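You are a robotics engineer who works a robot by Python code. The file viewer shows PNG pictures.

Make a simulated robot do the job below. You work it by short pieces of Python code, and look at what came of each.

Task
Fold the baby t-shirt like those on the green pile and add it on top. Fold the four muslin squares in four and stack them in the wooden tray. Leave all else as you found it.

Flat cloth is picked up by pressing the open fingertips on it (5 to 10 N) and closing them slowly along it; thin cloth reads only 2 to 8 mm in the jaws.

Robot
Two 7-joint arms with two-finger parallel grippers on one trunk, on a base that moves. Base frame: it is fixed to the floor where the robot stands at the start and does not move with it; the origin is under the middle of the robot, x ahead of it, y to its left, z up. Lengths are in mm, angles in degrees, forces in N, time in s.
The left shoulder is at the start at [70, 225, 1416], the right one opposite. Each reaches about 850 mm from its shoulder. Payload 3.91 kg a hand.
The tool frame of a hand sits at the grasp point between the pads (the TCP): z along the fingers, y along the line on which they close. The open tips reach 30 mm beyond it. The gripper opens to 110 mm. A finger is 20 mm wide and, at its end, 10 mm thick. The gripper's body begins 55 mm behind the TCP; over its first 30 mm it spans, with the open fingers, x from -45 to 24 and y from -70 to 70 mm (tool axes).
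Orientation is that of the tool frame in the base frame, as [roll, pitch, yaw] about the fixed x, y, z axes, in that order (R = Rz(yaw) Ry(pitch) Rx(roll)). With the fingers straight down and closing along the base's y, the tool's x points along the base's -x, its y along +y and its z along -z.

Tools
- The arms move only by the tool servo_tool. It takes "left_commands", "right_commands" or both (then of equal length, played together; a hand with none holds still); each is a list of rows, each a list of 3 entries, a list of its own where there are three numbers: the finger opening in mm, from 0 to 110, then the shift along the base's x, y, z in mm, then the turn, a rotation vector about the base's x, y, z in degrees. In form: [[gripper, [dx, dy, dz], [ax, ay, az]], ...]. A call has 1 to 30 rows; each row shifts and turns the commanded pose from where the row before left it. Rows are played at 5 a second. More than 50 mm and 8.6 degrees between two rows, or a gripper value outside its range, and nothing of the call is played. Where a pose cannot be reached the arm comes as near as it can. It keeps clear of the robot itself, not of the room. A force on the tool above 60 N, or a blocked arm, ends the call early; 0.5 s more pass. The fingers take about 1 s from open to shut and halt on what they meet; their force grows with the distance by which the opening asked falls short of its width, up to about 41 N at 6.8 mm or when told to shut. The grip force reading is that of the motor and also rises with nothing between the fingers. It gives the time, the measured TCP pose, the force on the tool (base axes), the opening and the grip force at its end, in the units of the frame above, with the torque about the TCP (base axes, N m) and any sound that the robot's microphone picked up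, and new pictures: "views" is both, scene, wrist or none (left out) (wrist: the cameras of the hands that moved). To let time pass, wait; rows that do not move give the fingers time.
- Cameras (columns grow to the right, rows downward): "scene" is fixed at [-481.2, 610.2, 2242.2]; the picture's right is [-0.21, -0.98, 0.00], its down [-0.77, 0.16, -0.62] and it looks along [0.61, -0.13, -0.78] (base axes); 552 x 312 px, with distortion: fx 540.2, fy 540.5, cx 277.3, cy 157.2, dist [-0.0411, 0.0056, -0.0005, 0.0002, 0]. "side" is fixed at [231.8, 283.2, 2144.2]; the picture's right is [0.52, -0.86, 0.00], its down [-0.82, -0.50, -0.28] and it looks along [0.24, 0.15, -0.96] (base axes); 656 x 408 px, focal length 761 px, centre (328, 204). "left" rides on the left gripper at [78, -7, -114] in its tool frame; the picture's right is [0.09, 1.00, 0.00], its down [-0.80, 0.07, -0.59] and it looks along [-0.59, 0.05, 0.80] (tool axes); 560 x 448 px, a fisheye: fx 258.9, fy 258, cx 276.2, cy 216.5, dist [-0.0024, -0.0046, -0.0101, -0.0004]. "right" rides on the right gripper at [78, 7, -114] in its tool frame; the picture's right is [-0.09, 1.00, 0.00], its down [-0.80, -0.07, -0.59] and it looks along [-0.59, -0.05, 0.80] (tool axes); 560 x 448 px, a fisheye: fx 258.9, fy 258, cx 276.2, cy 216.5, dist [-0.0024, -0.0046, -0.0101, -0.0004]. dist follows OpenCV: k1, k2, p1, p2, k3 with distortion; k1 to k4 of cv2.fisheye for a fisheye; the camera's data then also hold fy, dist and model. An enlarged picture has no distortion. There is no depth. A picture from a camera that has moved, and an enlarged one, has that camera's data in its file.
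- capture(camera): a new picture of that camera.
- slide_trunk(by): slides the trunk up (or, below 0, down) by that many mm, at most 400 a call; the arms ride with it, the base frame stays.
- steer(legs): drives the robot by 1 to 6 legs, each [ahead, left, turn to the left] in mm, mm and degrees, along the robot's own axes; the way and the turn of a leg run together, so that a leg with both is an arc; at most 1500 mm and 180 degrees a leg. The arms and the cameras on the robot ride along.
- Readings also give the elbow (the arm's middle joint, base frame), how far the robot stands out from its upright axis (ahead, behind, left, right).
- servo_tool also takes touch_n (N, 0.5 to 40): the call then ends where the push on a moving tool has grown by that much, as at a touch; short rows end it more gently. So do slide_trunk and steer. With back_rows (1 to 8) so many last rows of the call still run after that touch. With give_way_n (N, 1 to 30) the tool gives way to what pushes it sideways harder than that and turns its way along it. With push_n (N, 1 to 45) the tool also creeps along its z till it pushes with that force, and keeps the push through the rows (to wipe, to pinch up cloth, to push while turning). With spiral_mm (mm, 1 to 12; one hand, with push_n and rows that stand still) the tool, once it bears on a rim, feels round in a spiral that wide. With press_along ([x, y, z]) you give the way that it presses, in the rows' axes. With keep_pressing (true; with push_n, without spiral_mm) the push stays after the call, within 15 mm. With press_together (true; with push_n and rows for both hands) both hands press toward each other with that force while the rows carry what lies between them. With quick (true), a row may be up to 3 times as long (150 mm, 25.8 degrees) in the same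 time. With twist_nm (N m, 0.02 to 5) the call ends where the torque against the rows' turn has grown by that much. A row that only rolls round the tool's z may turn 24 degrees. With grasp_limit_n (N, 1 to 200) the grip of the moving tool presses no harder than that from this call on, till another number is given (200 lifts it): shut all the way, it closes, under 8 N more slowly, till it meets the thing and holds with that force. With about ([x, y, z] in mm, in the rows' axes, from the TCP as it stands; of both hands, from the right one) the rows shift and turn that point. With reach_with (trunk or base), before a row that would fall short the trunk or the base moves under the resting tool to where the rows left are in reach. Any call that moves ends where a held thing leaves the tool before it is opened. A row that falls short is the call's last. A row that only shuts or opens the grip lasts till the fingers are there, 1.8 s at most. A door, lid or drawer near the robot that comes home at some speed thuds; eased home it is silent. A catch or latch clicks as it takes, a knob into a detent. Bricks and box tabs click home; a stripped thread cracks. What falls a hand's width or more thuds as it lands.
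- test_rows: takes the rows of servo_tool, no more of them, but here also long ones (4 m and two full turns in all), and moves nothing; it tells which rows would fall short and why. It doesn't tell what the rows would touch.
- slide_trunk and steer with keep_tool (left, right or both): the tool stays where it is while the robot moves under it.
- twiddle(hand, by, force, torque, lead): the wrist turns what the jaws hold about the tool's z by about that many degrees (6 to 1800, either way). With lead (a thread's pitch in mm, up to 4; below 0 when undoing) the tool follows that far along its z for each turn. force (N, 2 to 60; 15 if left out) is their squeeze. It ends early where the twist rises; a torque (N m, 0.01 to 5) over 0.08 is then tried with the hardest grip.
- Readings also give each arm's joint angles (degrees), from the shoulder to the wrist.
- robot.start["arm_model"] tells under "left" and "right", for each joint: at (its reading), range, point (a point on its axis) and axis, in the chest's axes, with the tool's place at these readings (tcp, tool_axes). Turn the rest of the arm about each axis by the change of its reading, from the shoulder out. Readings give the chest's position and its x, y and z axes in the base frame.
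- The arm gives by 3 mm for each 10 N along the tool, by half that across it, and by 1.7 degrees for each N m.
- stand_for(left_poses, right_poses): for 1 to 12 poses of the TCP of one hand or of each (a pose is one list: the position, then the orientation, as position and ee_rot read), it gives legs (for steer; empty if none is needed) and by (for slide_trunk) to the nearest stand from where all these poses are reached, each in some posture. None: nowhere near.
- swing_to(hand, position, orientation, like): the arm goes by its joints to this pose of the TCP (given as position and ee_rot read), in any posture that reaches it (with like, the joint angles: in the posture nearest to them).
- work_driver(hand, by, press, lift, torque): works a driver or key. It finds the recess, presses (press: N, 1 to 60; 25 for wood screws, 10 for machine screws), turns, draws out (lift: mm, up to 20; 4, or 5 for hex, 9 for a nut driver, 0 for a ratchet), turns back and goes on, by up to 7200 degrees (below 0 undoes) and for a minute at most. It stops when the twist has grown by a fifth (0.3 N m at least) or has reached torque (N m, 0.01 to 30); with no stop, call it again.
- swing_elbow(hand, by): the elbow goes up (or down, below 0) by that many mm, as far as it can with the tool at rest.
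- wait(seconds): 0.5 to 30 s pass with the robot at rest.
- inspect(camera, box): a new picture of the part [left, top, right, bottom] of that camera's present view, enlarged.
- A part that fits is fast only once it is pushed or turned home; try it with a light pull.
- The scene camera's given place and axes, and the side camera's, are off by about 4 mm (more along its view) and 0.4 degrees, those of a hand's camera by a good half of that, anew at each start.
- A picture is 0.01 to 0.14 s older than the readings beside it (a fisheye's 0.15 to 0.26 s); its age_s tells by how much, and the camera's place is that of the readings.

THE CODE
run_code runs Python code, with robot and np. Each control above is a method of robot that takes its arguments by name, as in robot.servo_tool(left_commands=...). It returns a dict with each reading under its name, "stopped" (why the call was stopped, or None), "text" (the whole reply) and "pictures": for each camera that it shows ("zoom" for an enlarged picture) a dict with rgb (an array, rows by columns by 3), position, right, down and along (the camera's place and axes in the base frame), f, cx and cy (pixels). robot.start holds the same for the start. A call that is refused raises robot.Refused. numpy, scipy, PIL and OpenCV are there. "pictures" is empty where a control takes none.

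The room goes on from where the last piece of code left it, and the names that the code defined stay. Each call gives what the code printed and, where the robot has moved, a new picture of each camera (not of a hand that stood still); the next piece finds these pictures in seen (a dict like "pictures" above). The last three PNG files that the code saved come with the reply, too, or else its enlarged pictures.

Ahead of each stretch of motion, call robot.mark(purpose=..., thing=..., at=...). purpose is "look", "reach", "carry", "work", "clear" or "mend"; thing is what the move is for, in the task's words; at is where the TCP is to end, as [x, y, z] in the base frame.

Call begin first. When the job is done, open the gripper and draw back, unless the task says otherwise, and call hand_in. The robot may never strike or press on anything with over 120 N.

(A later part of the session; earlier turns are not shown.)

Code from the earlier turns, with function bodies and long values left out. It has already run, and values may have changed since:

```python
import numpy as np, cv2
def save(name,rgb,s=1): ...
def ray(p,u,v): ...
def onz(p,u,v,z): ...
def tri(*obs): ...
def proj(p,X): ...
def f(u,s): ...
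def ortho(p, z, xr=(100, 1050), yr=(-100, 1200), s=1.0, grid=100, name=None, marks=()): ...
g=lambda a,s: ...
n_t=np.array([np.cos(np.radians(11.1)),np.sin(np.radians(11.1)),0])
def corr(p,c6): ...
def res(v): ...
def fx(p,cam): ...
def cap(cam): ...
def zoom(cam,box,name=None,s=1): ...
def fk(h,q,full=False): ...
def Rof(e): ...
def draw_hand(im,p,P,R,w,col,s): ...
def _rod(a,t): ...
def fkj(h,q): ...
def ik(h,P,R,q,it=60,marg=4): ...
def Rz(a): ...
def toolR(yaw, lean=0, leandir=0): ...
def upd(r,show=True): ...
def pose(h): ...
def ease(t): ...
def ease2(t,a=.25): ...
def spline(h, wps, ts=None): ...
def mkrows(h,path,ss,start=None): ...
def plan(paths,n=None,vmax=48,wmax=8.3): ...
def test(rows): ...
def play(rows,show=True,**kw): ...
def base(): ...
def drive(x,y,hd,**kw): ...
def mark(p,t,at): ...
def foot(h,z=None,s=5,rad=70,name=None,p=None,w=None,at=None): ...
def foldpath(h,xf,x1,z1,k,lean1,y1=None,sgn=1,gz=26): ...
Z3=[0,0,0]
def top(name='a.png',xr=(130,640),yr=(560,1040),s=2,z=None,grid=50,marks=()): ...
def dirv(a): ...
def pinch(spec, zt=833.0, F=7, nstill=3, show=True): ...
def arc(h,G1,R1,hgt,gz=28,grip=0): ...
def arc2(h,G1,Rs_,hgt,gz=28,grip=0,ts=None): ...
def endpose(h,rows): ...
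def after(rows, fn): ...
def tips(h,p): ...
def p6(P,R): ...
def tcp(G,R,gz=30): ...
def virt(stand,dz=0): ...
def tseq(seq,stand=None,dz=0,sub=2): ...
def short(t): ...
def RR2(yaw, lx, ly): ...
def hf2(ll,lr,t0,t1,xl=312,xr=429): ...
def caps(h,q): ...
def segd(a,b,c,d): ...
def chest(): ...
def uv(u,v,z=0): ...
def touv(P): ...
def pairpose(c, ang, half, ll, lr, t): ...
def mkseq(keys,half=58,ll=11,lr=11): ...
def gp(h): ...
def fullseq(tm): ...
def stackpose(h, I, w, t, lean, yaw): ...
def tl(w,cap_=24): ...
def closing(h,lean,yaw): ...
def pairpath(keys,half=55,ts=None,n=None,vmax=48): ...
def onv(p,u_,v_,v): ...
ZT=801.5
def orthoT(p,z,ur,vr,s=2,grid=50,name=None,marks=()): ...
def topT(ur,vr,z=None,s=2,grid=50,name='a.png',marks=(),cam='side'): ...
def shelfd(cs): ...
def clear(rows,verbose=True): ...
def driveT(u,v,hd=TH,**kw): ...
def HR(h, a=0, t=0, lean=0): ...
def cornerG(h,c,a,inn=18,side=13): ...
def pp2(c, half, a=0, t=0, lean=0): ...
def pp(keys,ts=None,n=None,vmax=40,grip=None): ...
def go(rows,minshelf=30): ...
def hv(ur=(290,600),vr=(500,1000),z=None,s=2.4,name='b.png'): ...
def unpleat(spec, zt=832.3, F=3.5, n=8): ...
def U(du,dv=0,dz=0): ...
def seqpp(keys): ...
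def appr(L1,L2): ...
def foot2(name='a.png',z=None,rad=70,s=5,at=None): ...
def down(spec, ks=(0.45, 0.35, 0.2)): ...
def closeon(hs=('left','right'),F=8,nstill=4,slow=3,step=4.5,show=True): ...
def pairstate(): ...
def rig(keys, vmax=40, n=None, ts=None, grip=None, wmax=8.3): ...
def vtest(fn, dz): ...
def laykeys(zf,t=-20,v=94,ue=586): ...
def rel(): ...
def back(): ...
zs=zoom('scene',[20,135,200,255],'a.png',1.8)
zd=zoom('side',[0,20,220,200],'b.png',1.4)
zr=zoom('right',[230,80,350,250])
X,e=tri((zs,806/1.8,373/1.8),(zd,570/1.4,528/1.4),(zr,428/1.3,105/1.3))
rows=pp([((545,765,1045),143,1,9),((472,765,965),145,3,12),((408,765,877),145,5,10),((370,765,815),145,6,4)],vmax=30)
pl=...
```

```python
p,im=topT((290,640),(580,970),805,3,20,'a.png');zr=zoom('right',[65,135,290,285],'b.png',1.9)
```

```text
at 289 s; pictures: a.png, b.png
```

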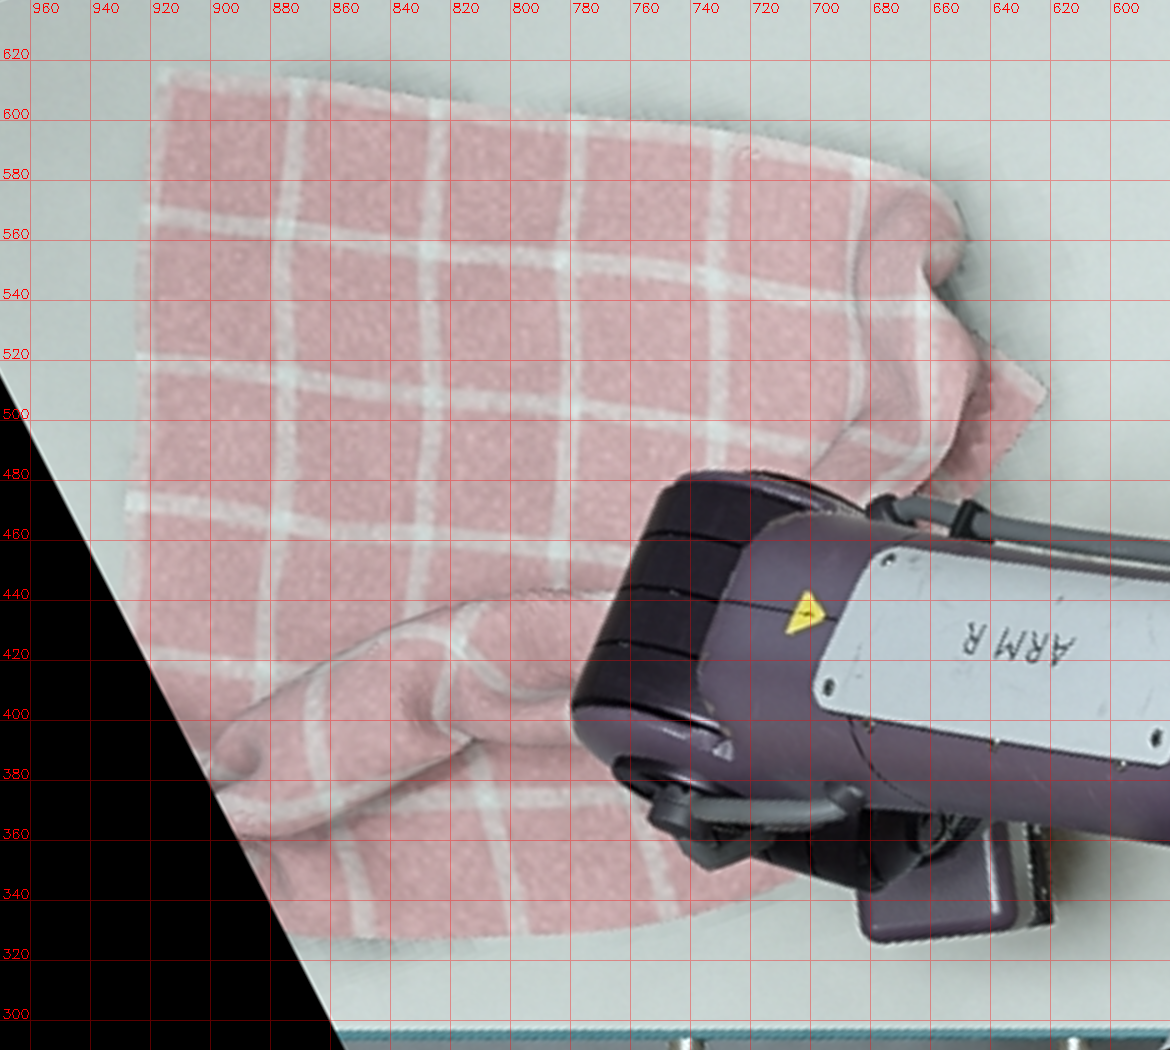

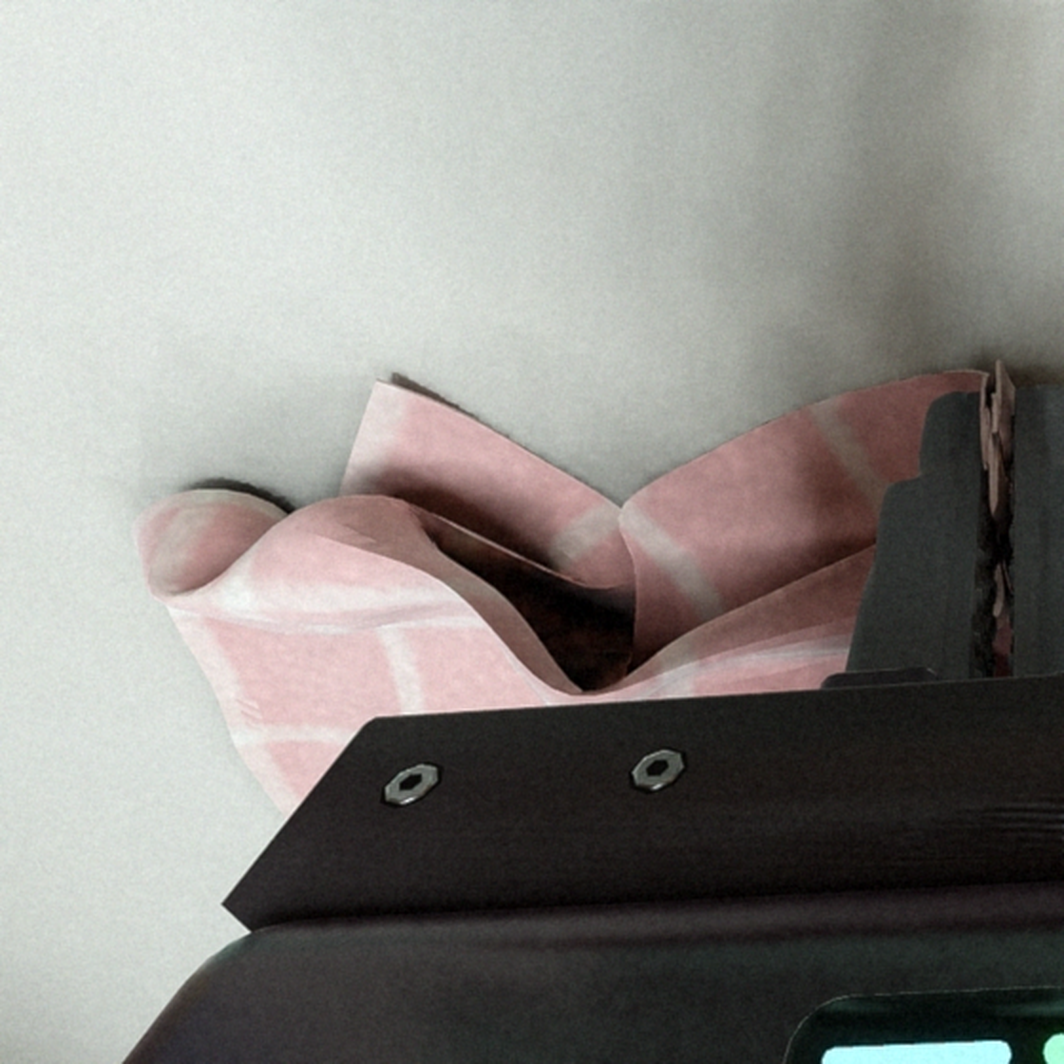

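```python
r0={h:[[14,U(-4,0,-3),Z3],[30,U(-8,0,-1),Z3],[44,U(-8,0,2),Z3],[44,U(-4,0,14),Z3],[44,U(0,0,22),Z3]] for h in('left','right')}
Rl=HR('left',-3,0,0);Rr_=HR('right',12,0,0)
rows=after(r0,lambda:plan({'left':spline('left',[(tcp(uv(418,920,862),Rl),Rl,44)]),'right':spline('right',[(tcp(uv(415,630,865),Rr_),Rr_,44)])},vmax=25))
mark('reach','pink muslin square',uv(415,630,895))
if go(rows):
    pl,pr=cap('left'),cap('right')
    save('a.png',np.hstack([pl['rgb'],pr['rgb']]),1.4)
    hv((280,660),(560,1000),s=2.5,name='b.png')
```

```text
arms (159, 5, 'j6', 'j6') shelf 287 lowest link 982 ik err 0.002
10 rows: every row is in reach
t=291.8 stop=None
 l p=[233.1, 983.4, 892.3] rot=[-179.9, -0.1, 97.9] F=[0.0, 0.8, 1.2] w=43.8 gf=0.1 q=[90.2, 39.0, -118.2, 110.1, -63.4, -9.3, 65.8] el=[104.0, 1205.0, 1287.0]
 r p=[286.0, 698.7, 895.2] rot=[179.9, 0.1, -67.0] F=[-0.7, -0.5, -0.8] w=44.2 gf=0.0 q=[93.4, 32.9, -121.5, 110.0, -60.9, -7.1, 62.5] el=[269.0, 448.0, 1301.0]
 | left joints allow a turn about the tool's z of: [250.0, -110.0] / right joints allow a turn about the tool's z of: [120.0, -240.0]
at 292 s; pictures: scene, right, left, side, a.png, b.png
```

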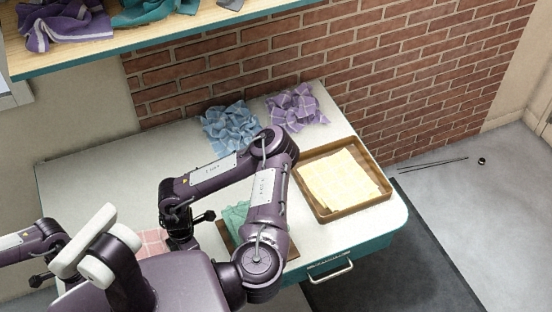

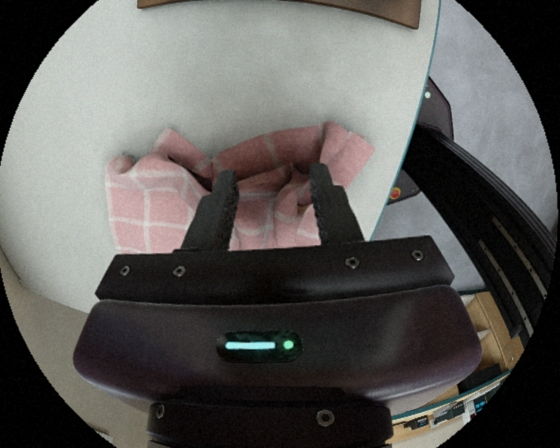

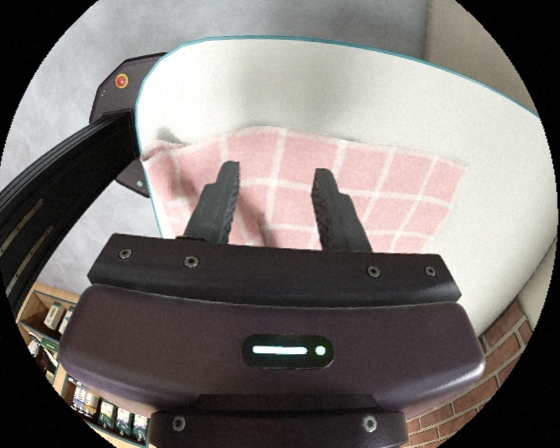

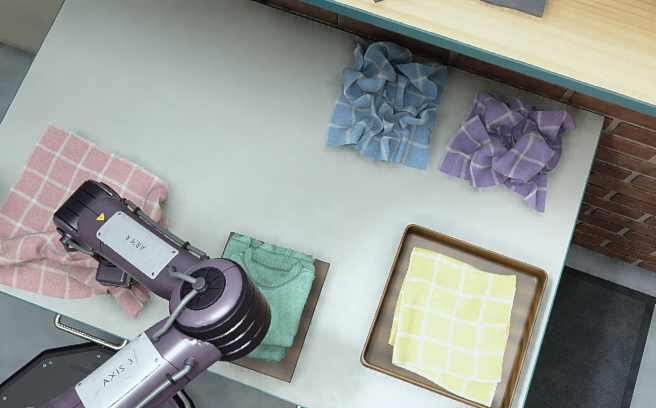

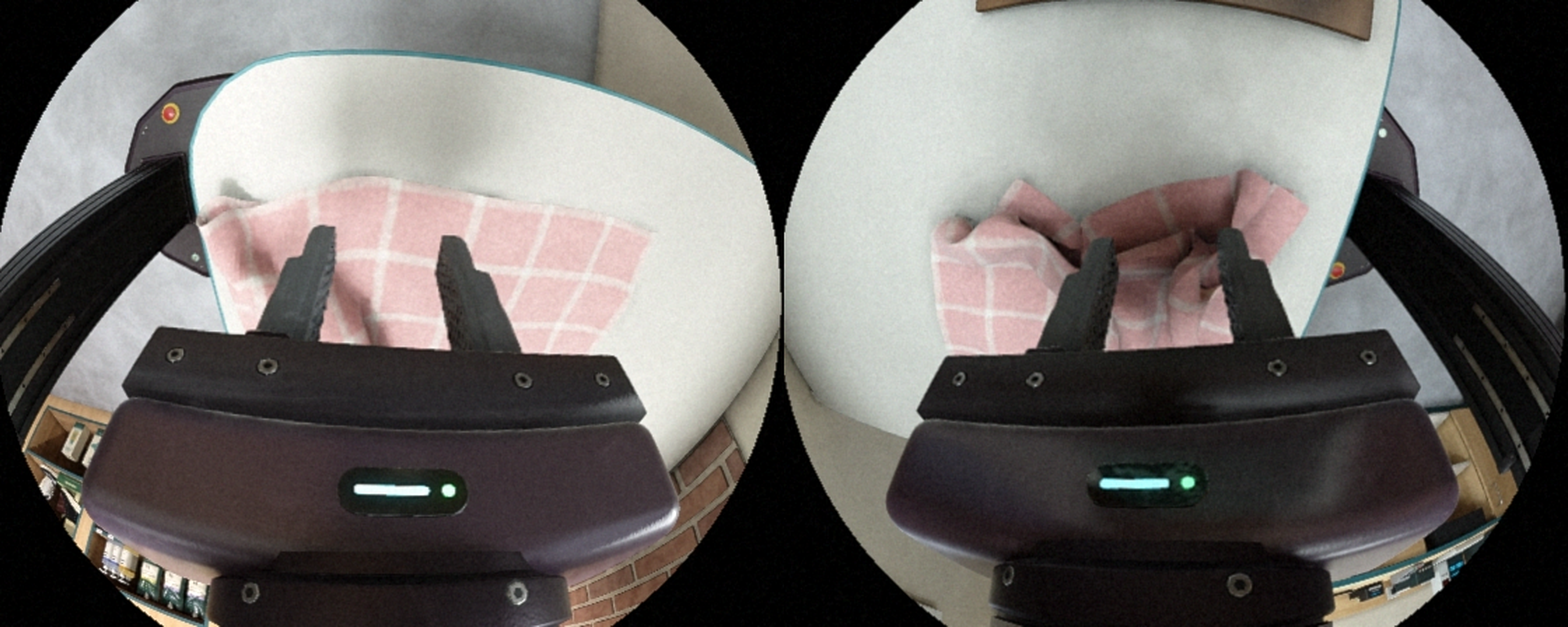

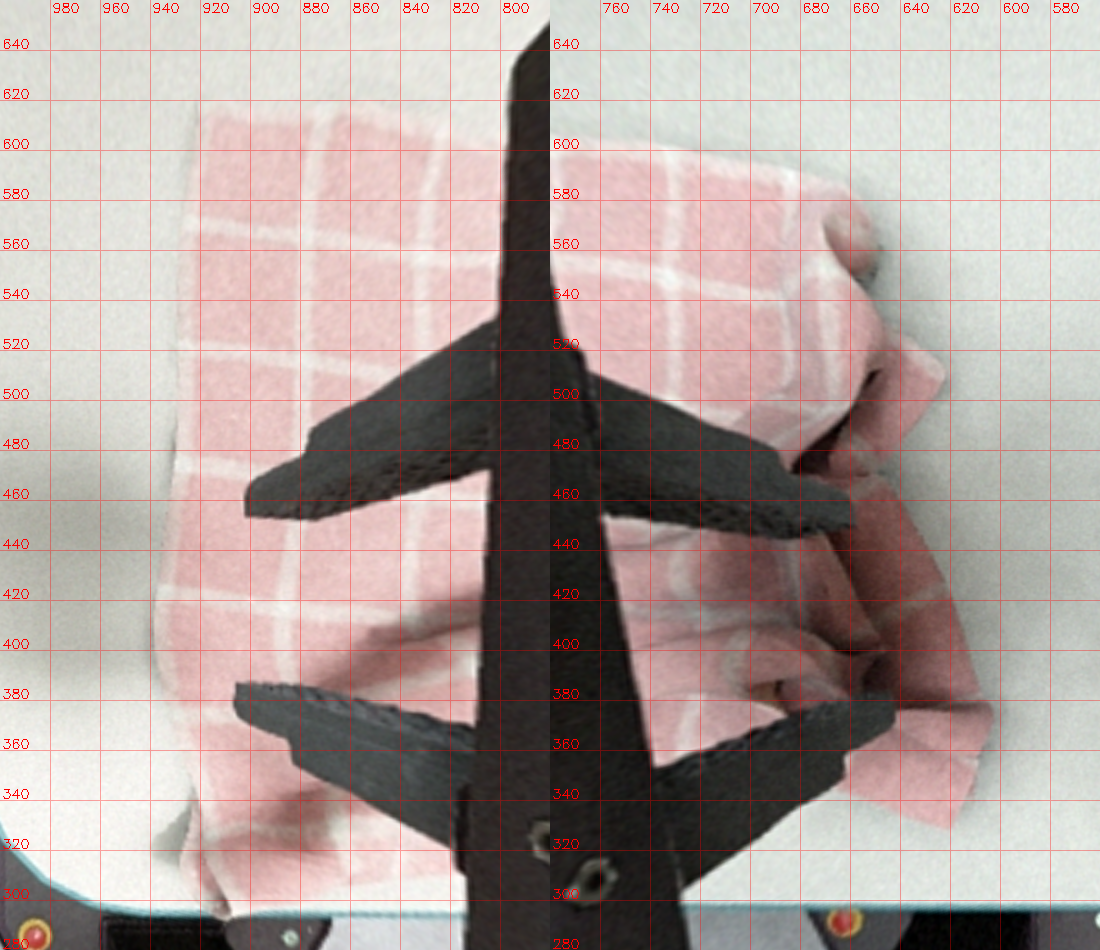

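```python
zr=zoom('right',[200,105,390,225],'a.png',2.0)
orthoT(zr,804,(320,490),(590,720),6,10,'b.png');
```

```text
at 292 s; pictures: a.png, b.png
```

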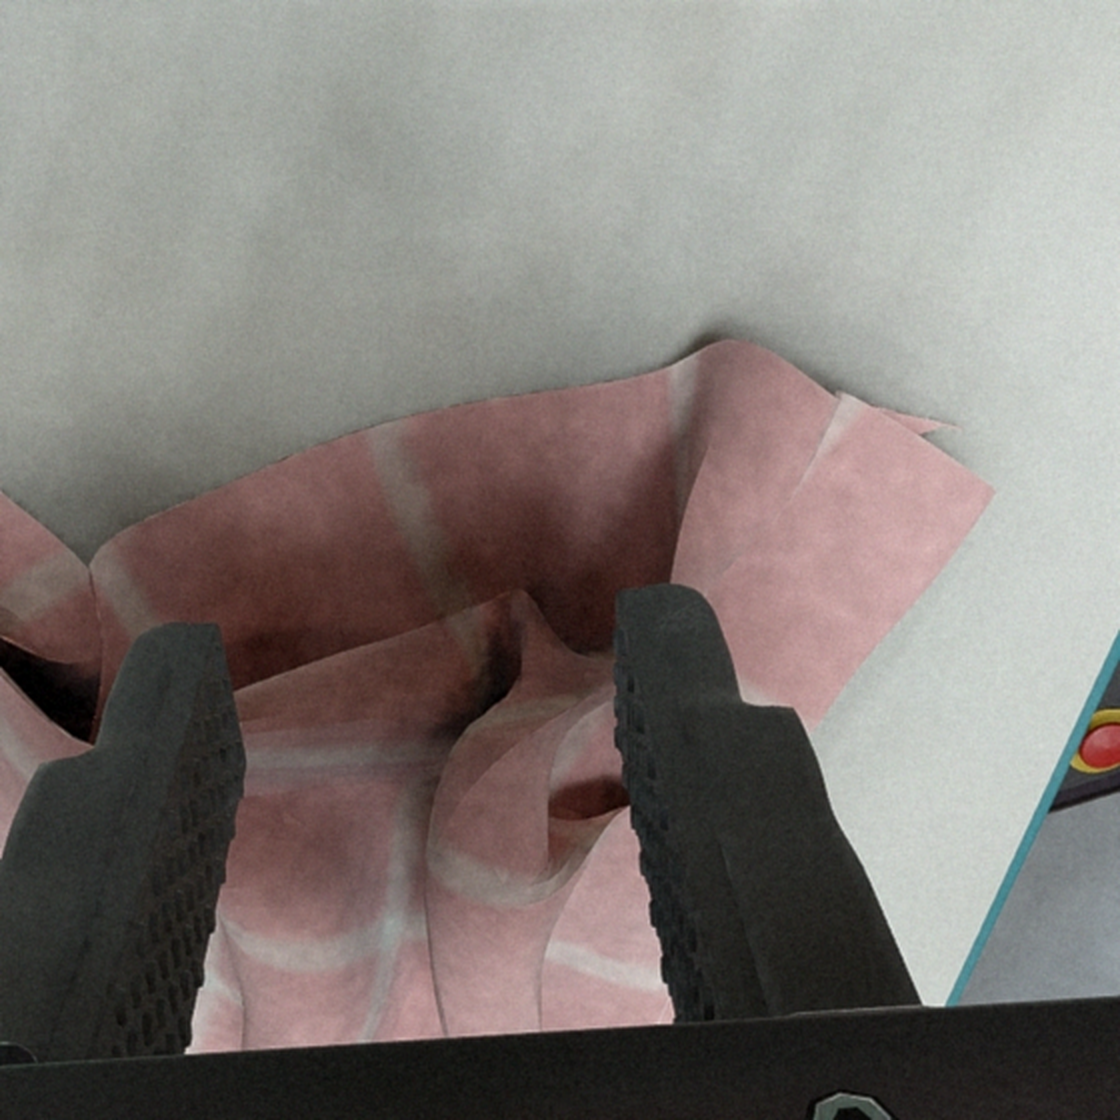

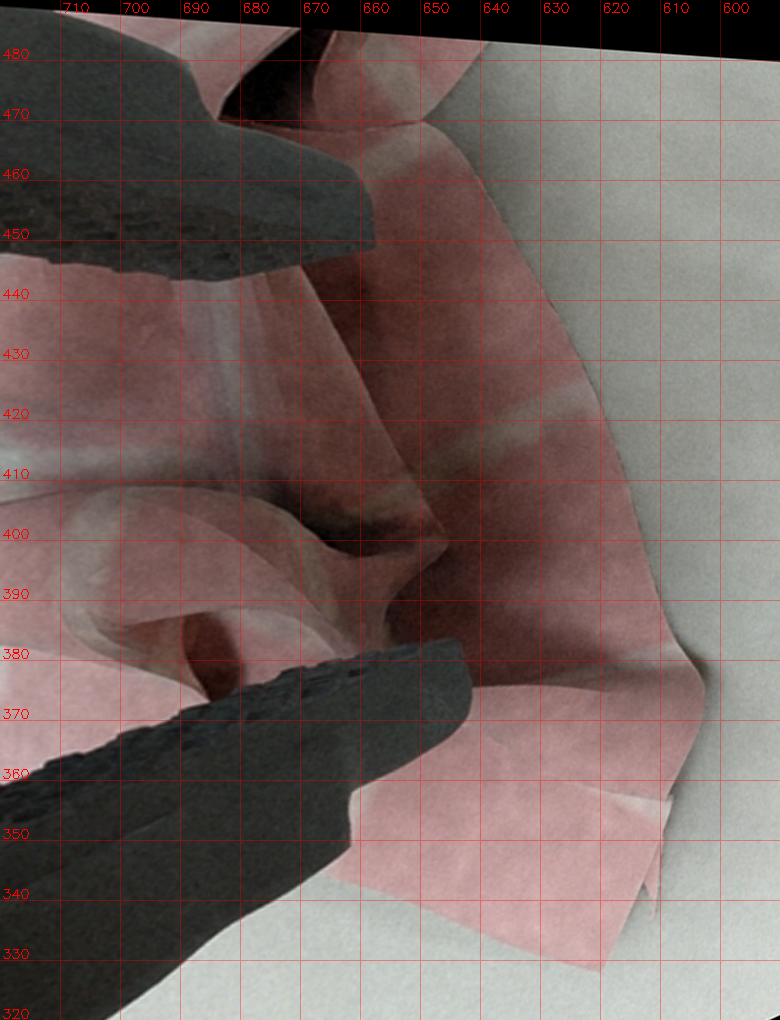

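```python
Rl=HR('left',-4,0,0);Rr_=HR('right',23,0,0)
mark('reach','pink muslin square',uv(417,635,832))
play(down({'left':(419.5,920,815,41,Rl),'right':(417,635,815,41,Rr_)},ks=(.3,.35,.25,.1)),show=False)
foot2(rad=60,s=6,z=ZT+.5)
```

```text
left [419.  919.8 802. ]
right [416.6 634.9 802. ]
at 293 s; pictures: scene, right, left, side, a.png
```

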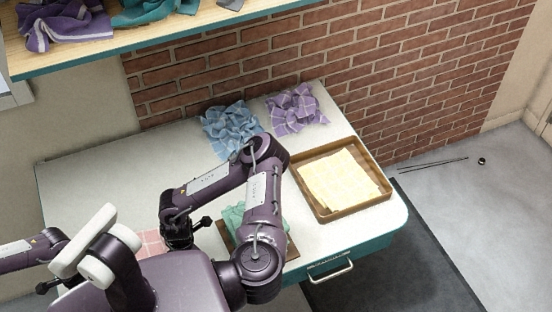

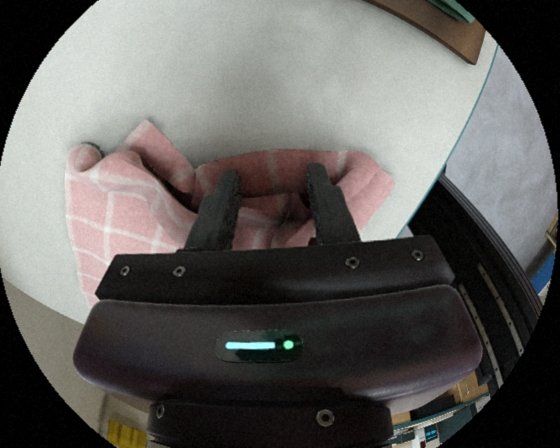

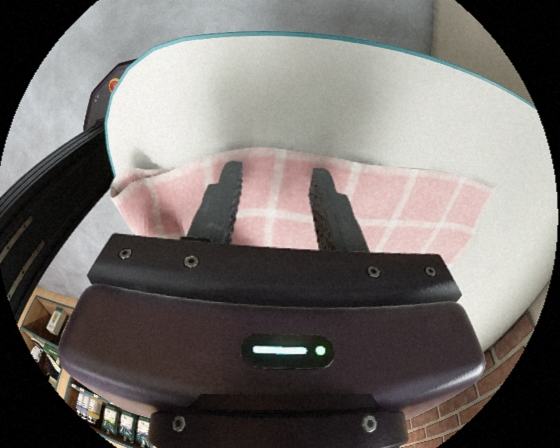

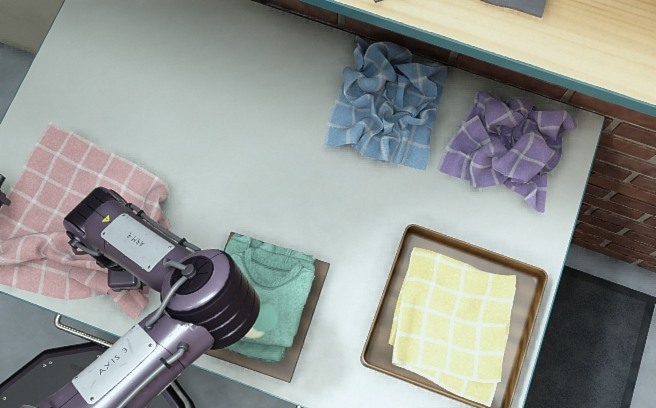

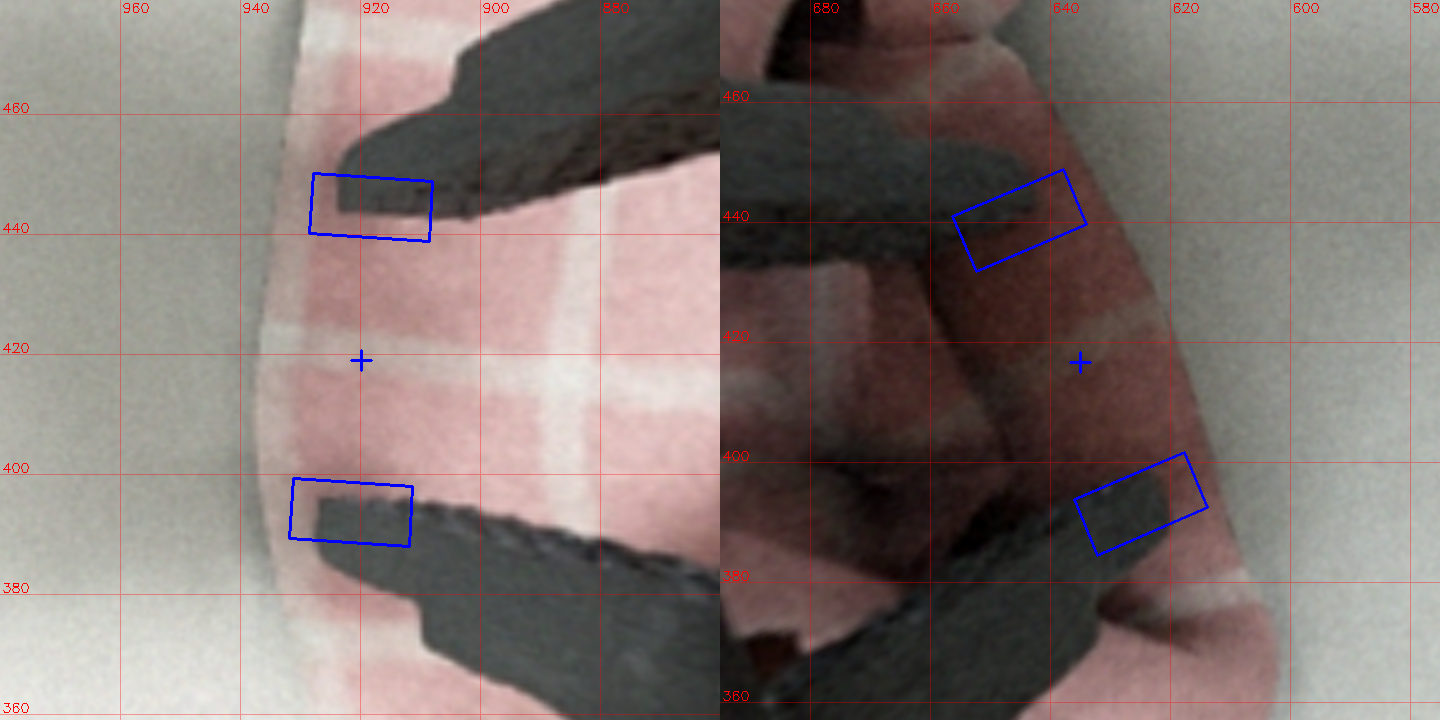

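```python
play(down({'left':(419.3,917.5,801.8,41),'right':(417.7,635.5,801.8,41)},ks=(.6,.4)),show=False)
mark('work','pink muslin square',pose('right')[0])
closeon(F=9,nstill=3,slow=3,step=5)
foot2(rad=80,s=4.5,z=ZT+.5)
save('b.png',np.hstack([zoom('left',[220,110,340,230])['rgb'],zoom('right',[210,110,330,230])['rgb']]),1.2)
```

```text
t=300.6 stop=None
 l p=[235.9, 981.0, 831.2] rot=[179.7, -0.1, 97.4] F=[2.0, 0.8, 5.7] w=1.9 gf=40.6 q=[83.2, 34.7, -121.6, 101.6, -55.8, -12.7, 61.2] el=[117.0, 1188.0, 1256.0]
 r p=[288.1, 705.1, 831.3] rot=[-180.0, -0.2, -55.6] F=[-1.2, -1.5, 9.3] w=1.9 gf=41.0 q=[84.9, 28.2, -123.9, 100.4, -54.8, -10.9, 46.8] el=[274.0, 471.0, 1261.0]
 | left joints allow a turn about the tool's z of: [240.0, -120.0] / right joints allow a turn about the tool's z of: [140.0, -230.0]
left [420.5 917.3 802. ]
right [418.5 636.3 802. ]
at 301 s; pictures: scene, right, left, side, a.png, b.png
```

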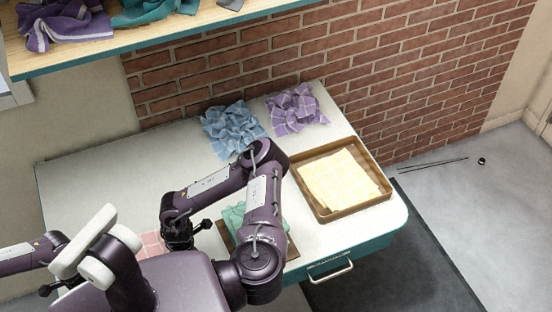

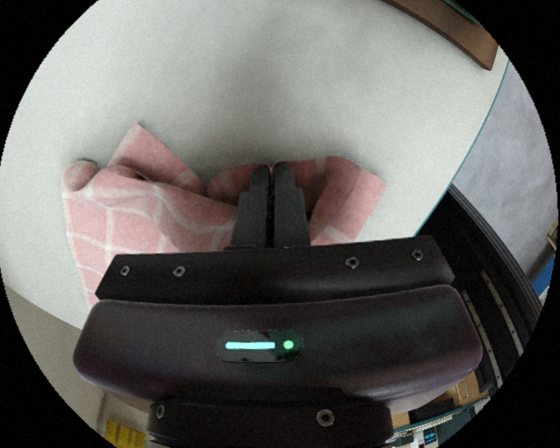

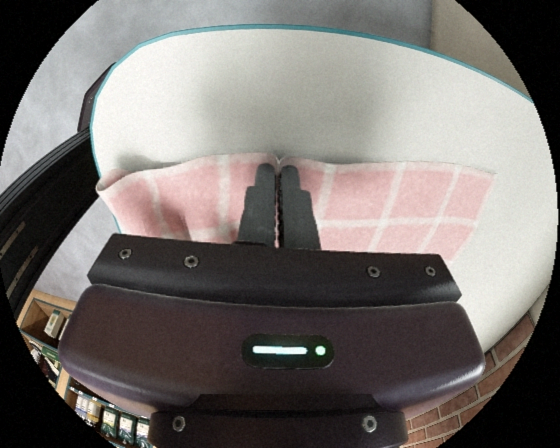

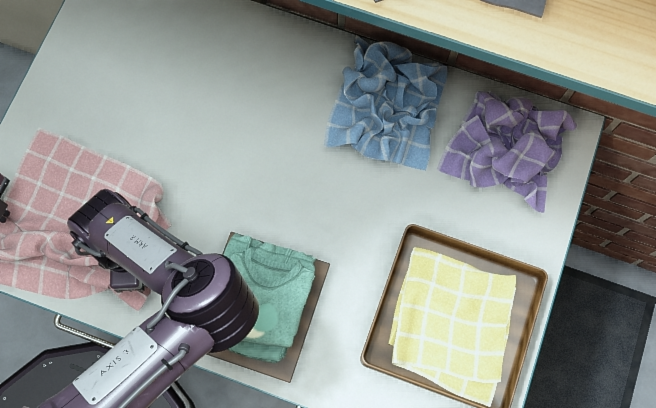

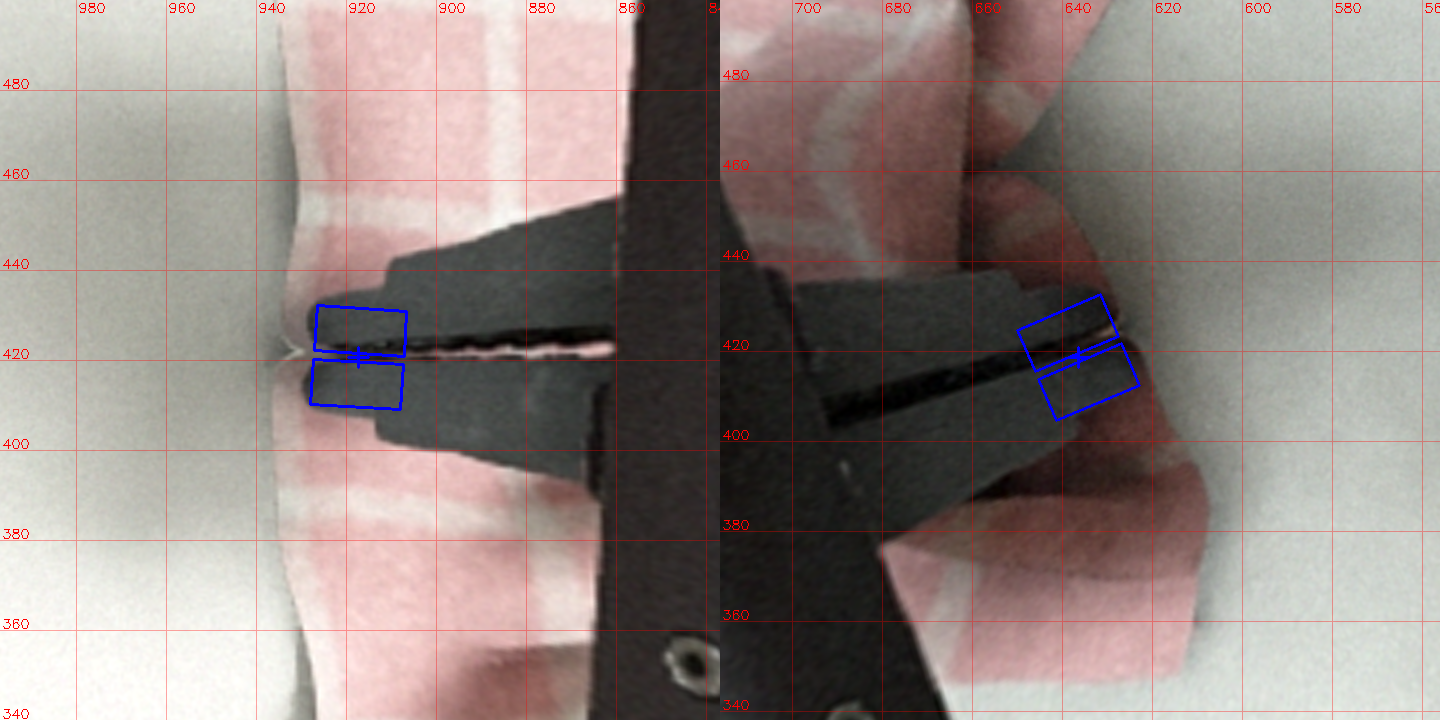

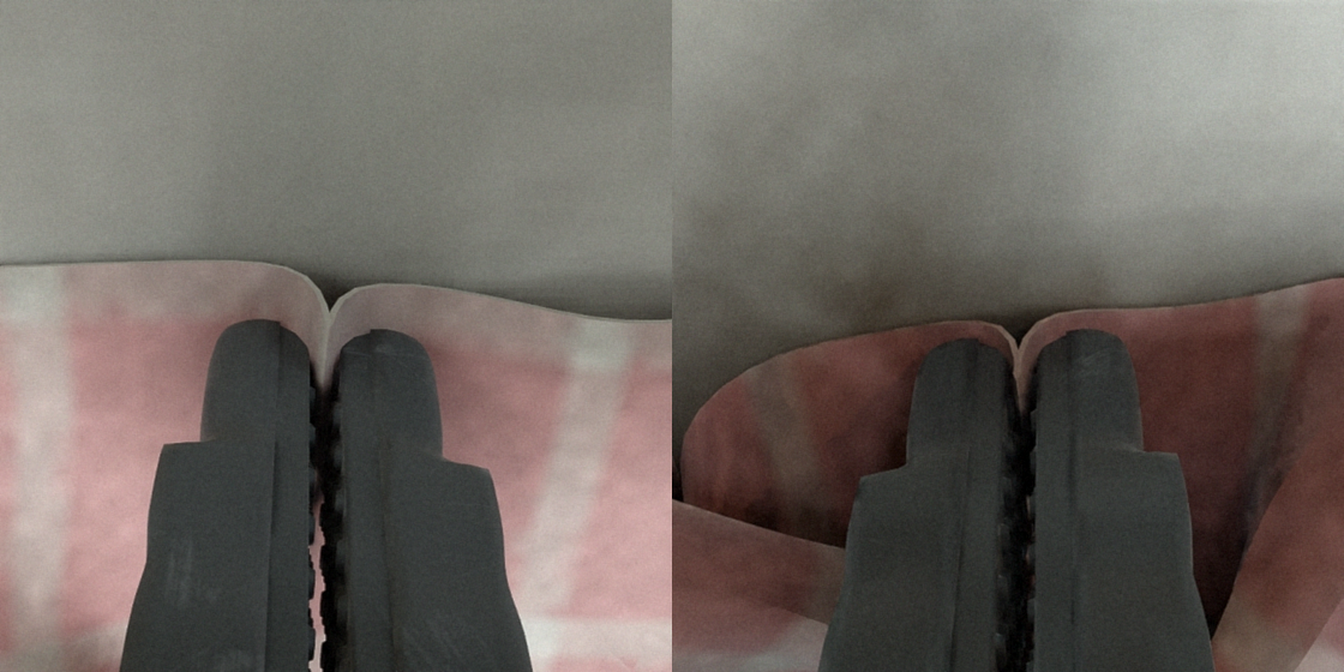

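```python
rows=pp([((417,774,860),152,0,0),((390,770,950),172,0,-3),((335,768,1015),179,0,-6)],vmax=28)
nxt=after(rows,lambda:pp([((285,768,995),179,0,-10),((276,768,952),179,0,-12),((330,768,945),179,0,-12),((420,768,915),179,0,-14),((490,768,855),179,0,-18),((530,768,812),179,0,-20)],vmax=28))
clear(nxt);test(nxt)
mark('work','pink muslin square',endpose('right',rows['right'])[0])
if go(rows):
    pl,pr=cap('left'),cap('right')
    save('a.png',np.hstack([pl['rgb'],pr['rgb']]),1.4)
    save('b.png',np.hstack([zoom('left',[190,60,370,240])['rgb'],zoom('right',[180,60,360,240])['rgb']]),1.2)
```

```text
arms (151, 1, 'j6', 'j6') shelf 211 lowest link 966 ik err 0.002
40 rows: every row is in reach
arms (151, 1, 'j6', 'j6') shelf 253 lowest link 974 ik err 0.002
16 rows: every row is in reach
t=304.4 stop=None
 l p=[148.8, 994.8, 1042.0] rot=[-173.8, 0.2, 100.9] F=[1.3, 0.4, 0.0] w=1.9 gf=39.8 q=[119.2, 51.2, -119.6, 135.8, -73.8, 14.1, 80.8] el=[33.0, 1240.0, 1386.0]
 r p=[218.7, 642.0, 1041.4] rot=[173.9, 0.1, -79.0] F=[-0.1, -0.8, -2.3] w=1.9 gf=40.7 q=[118.4, 48.6, -118.7, 135.3, -72.9, 14.1, 83.2] el=[212.0, 371.0, 1389.0]
 | left joints allow a turn about the tool's z of: [250.0, -90.0] / right joints allow a turn about the tool's z of: [90.0, -260.0]
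at 305 s; pictures: scene, right, left, side, a.png, b.png
```

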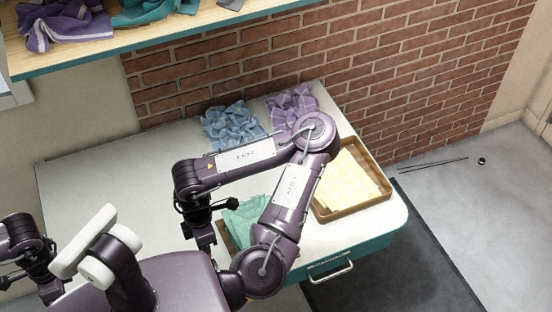

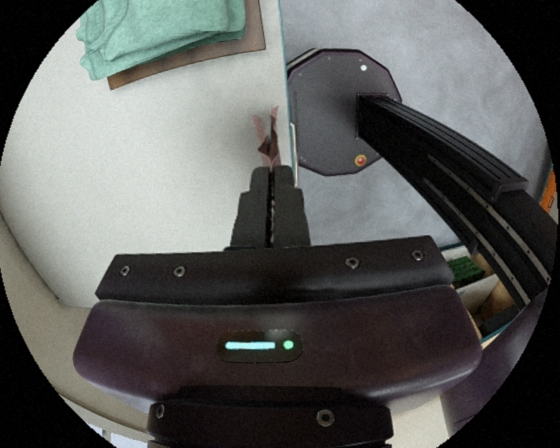

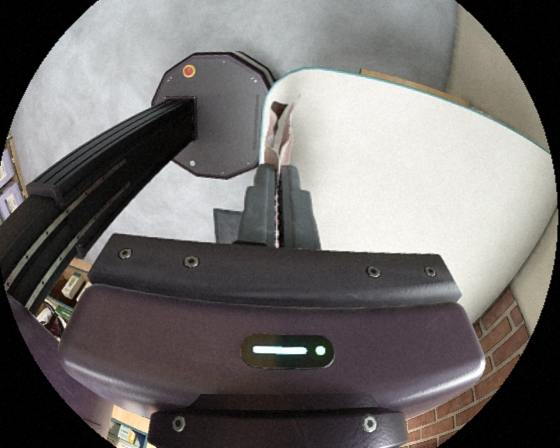

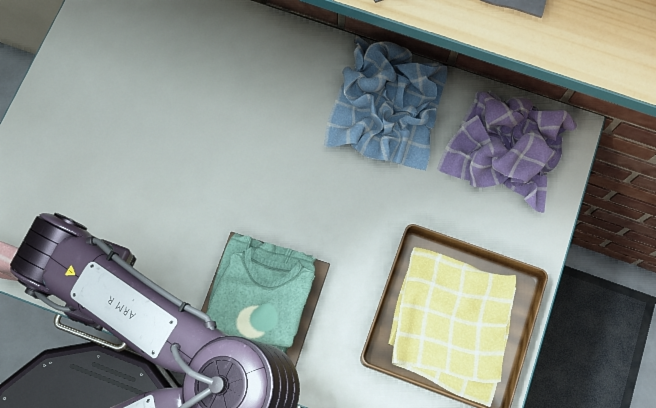

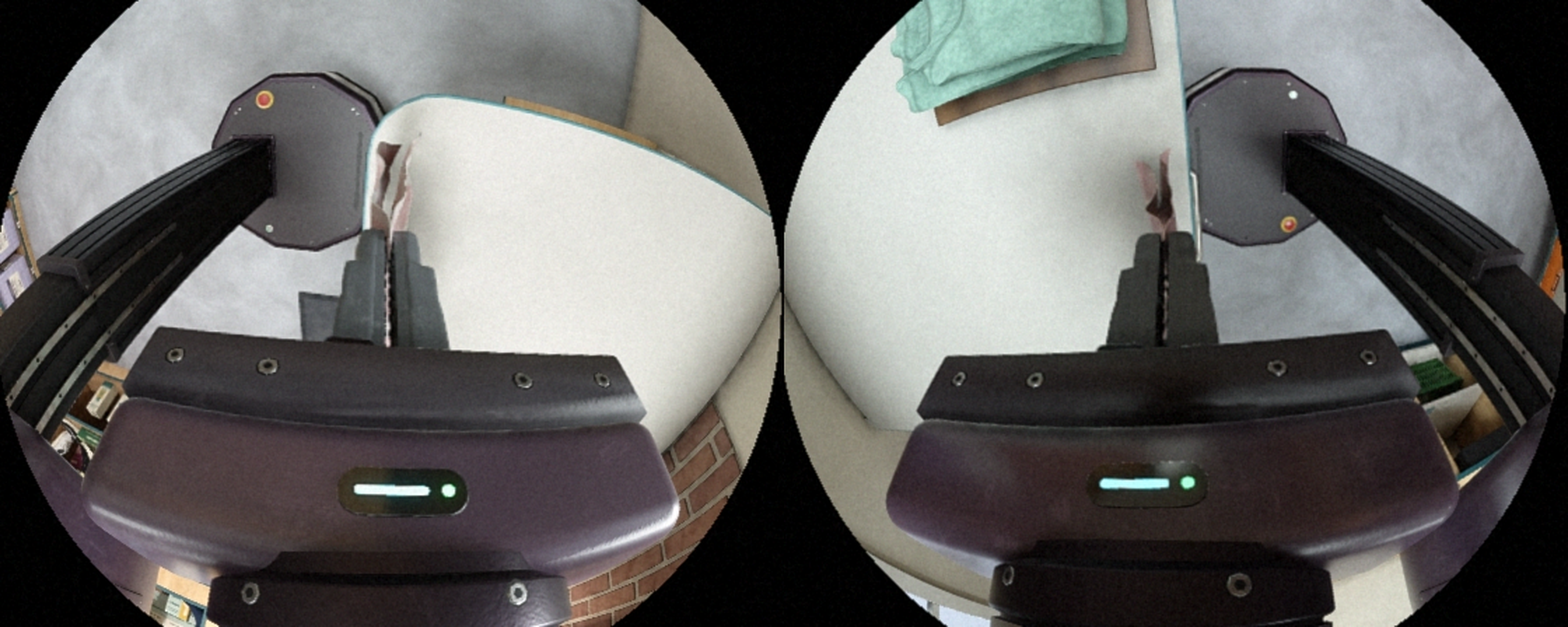

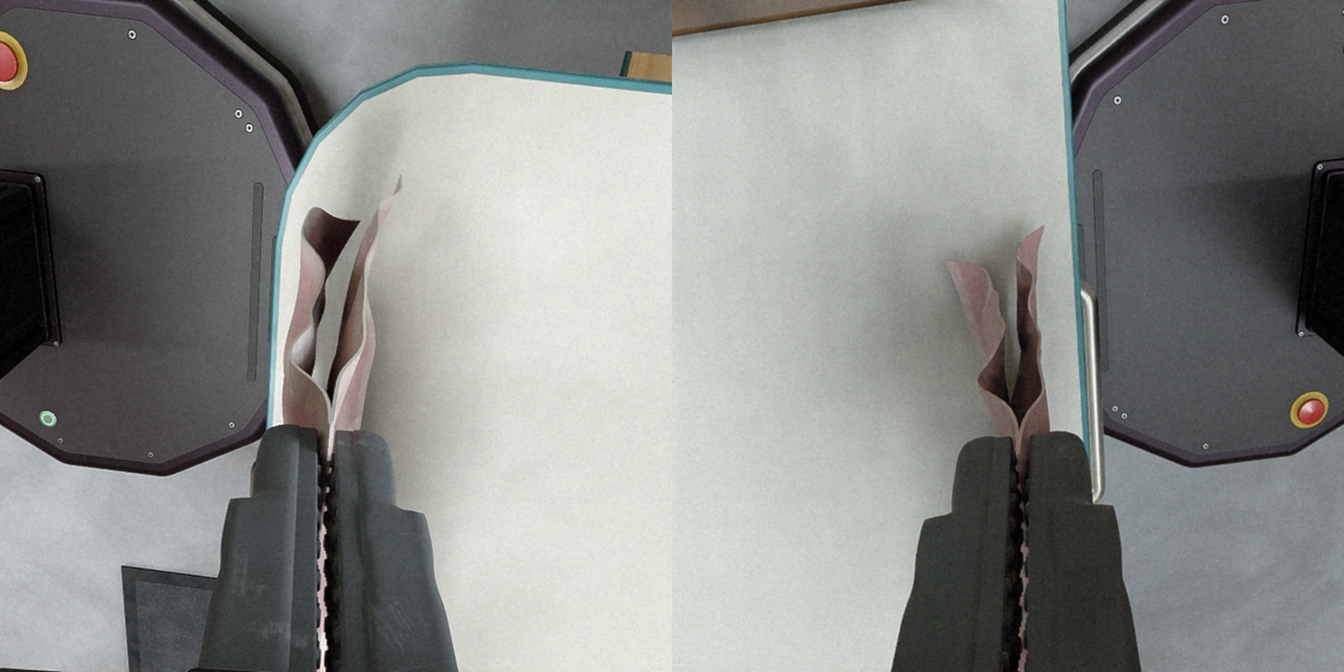

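```python
rows=pp([((280,768,995),180,0,-10),((272,768,945),180,0,-12),((325,768,928),180,0,-12),((420,768,900),180,0,-14),((495,768,850),180,0,-18),((532,768,811),180,0,-20)],vmax=34)
mark('work','pink muslin square',endpose('right',rows['right'])[0])
if go(rows):
    pl,pr=cap('left'),cap('right')
    save('a.png',np.hstack([pl['rgb'],pr['rgb']]),1.4)
    hv((300,600),(540,1000),s=2.5,name='b.png')
```

```text
arms (172, 18, 'j5', 'j5') shelf 221 lowest link 965 ik err 0.002
18 rows: every row is in reach
t=310.0 stop=None
 l p=[349.0, 1034.4, 838.6] rot=[-160.2, -0.3, 101.1] F=[0.1, 0.7, 1.4] w=1.9 gf=40.5 q=[82.3, 10.0, -130.2, 46.8, -68.8, 33.9, 39.3] el=[179.0, 1079.0, 1243.0]
 r p=[417.6, 682.1, 838.5] rot=[160.0, -0.3, -78.7] F=[0.0, -2.8, -0.2] w=1.9 gf=41.0 q=[82.2, 8.0, -131.0, 46.0, -68.5, 35.0, 40.3] el=[278.0, 574.0, 1243.0]
 | left joints allow a turn about the tool's z of: [220.0, -140.0] / right joints allow a turn about the tool's z of: [140.0, -220.0]
at 310 s; pictures: scene, right, left, side, a.png, b.png
```

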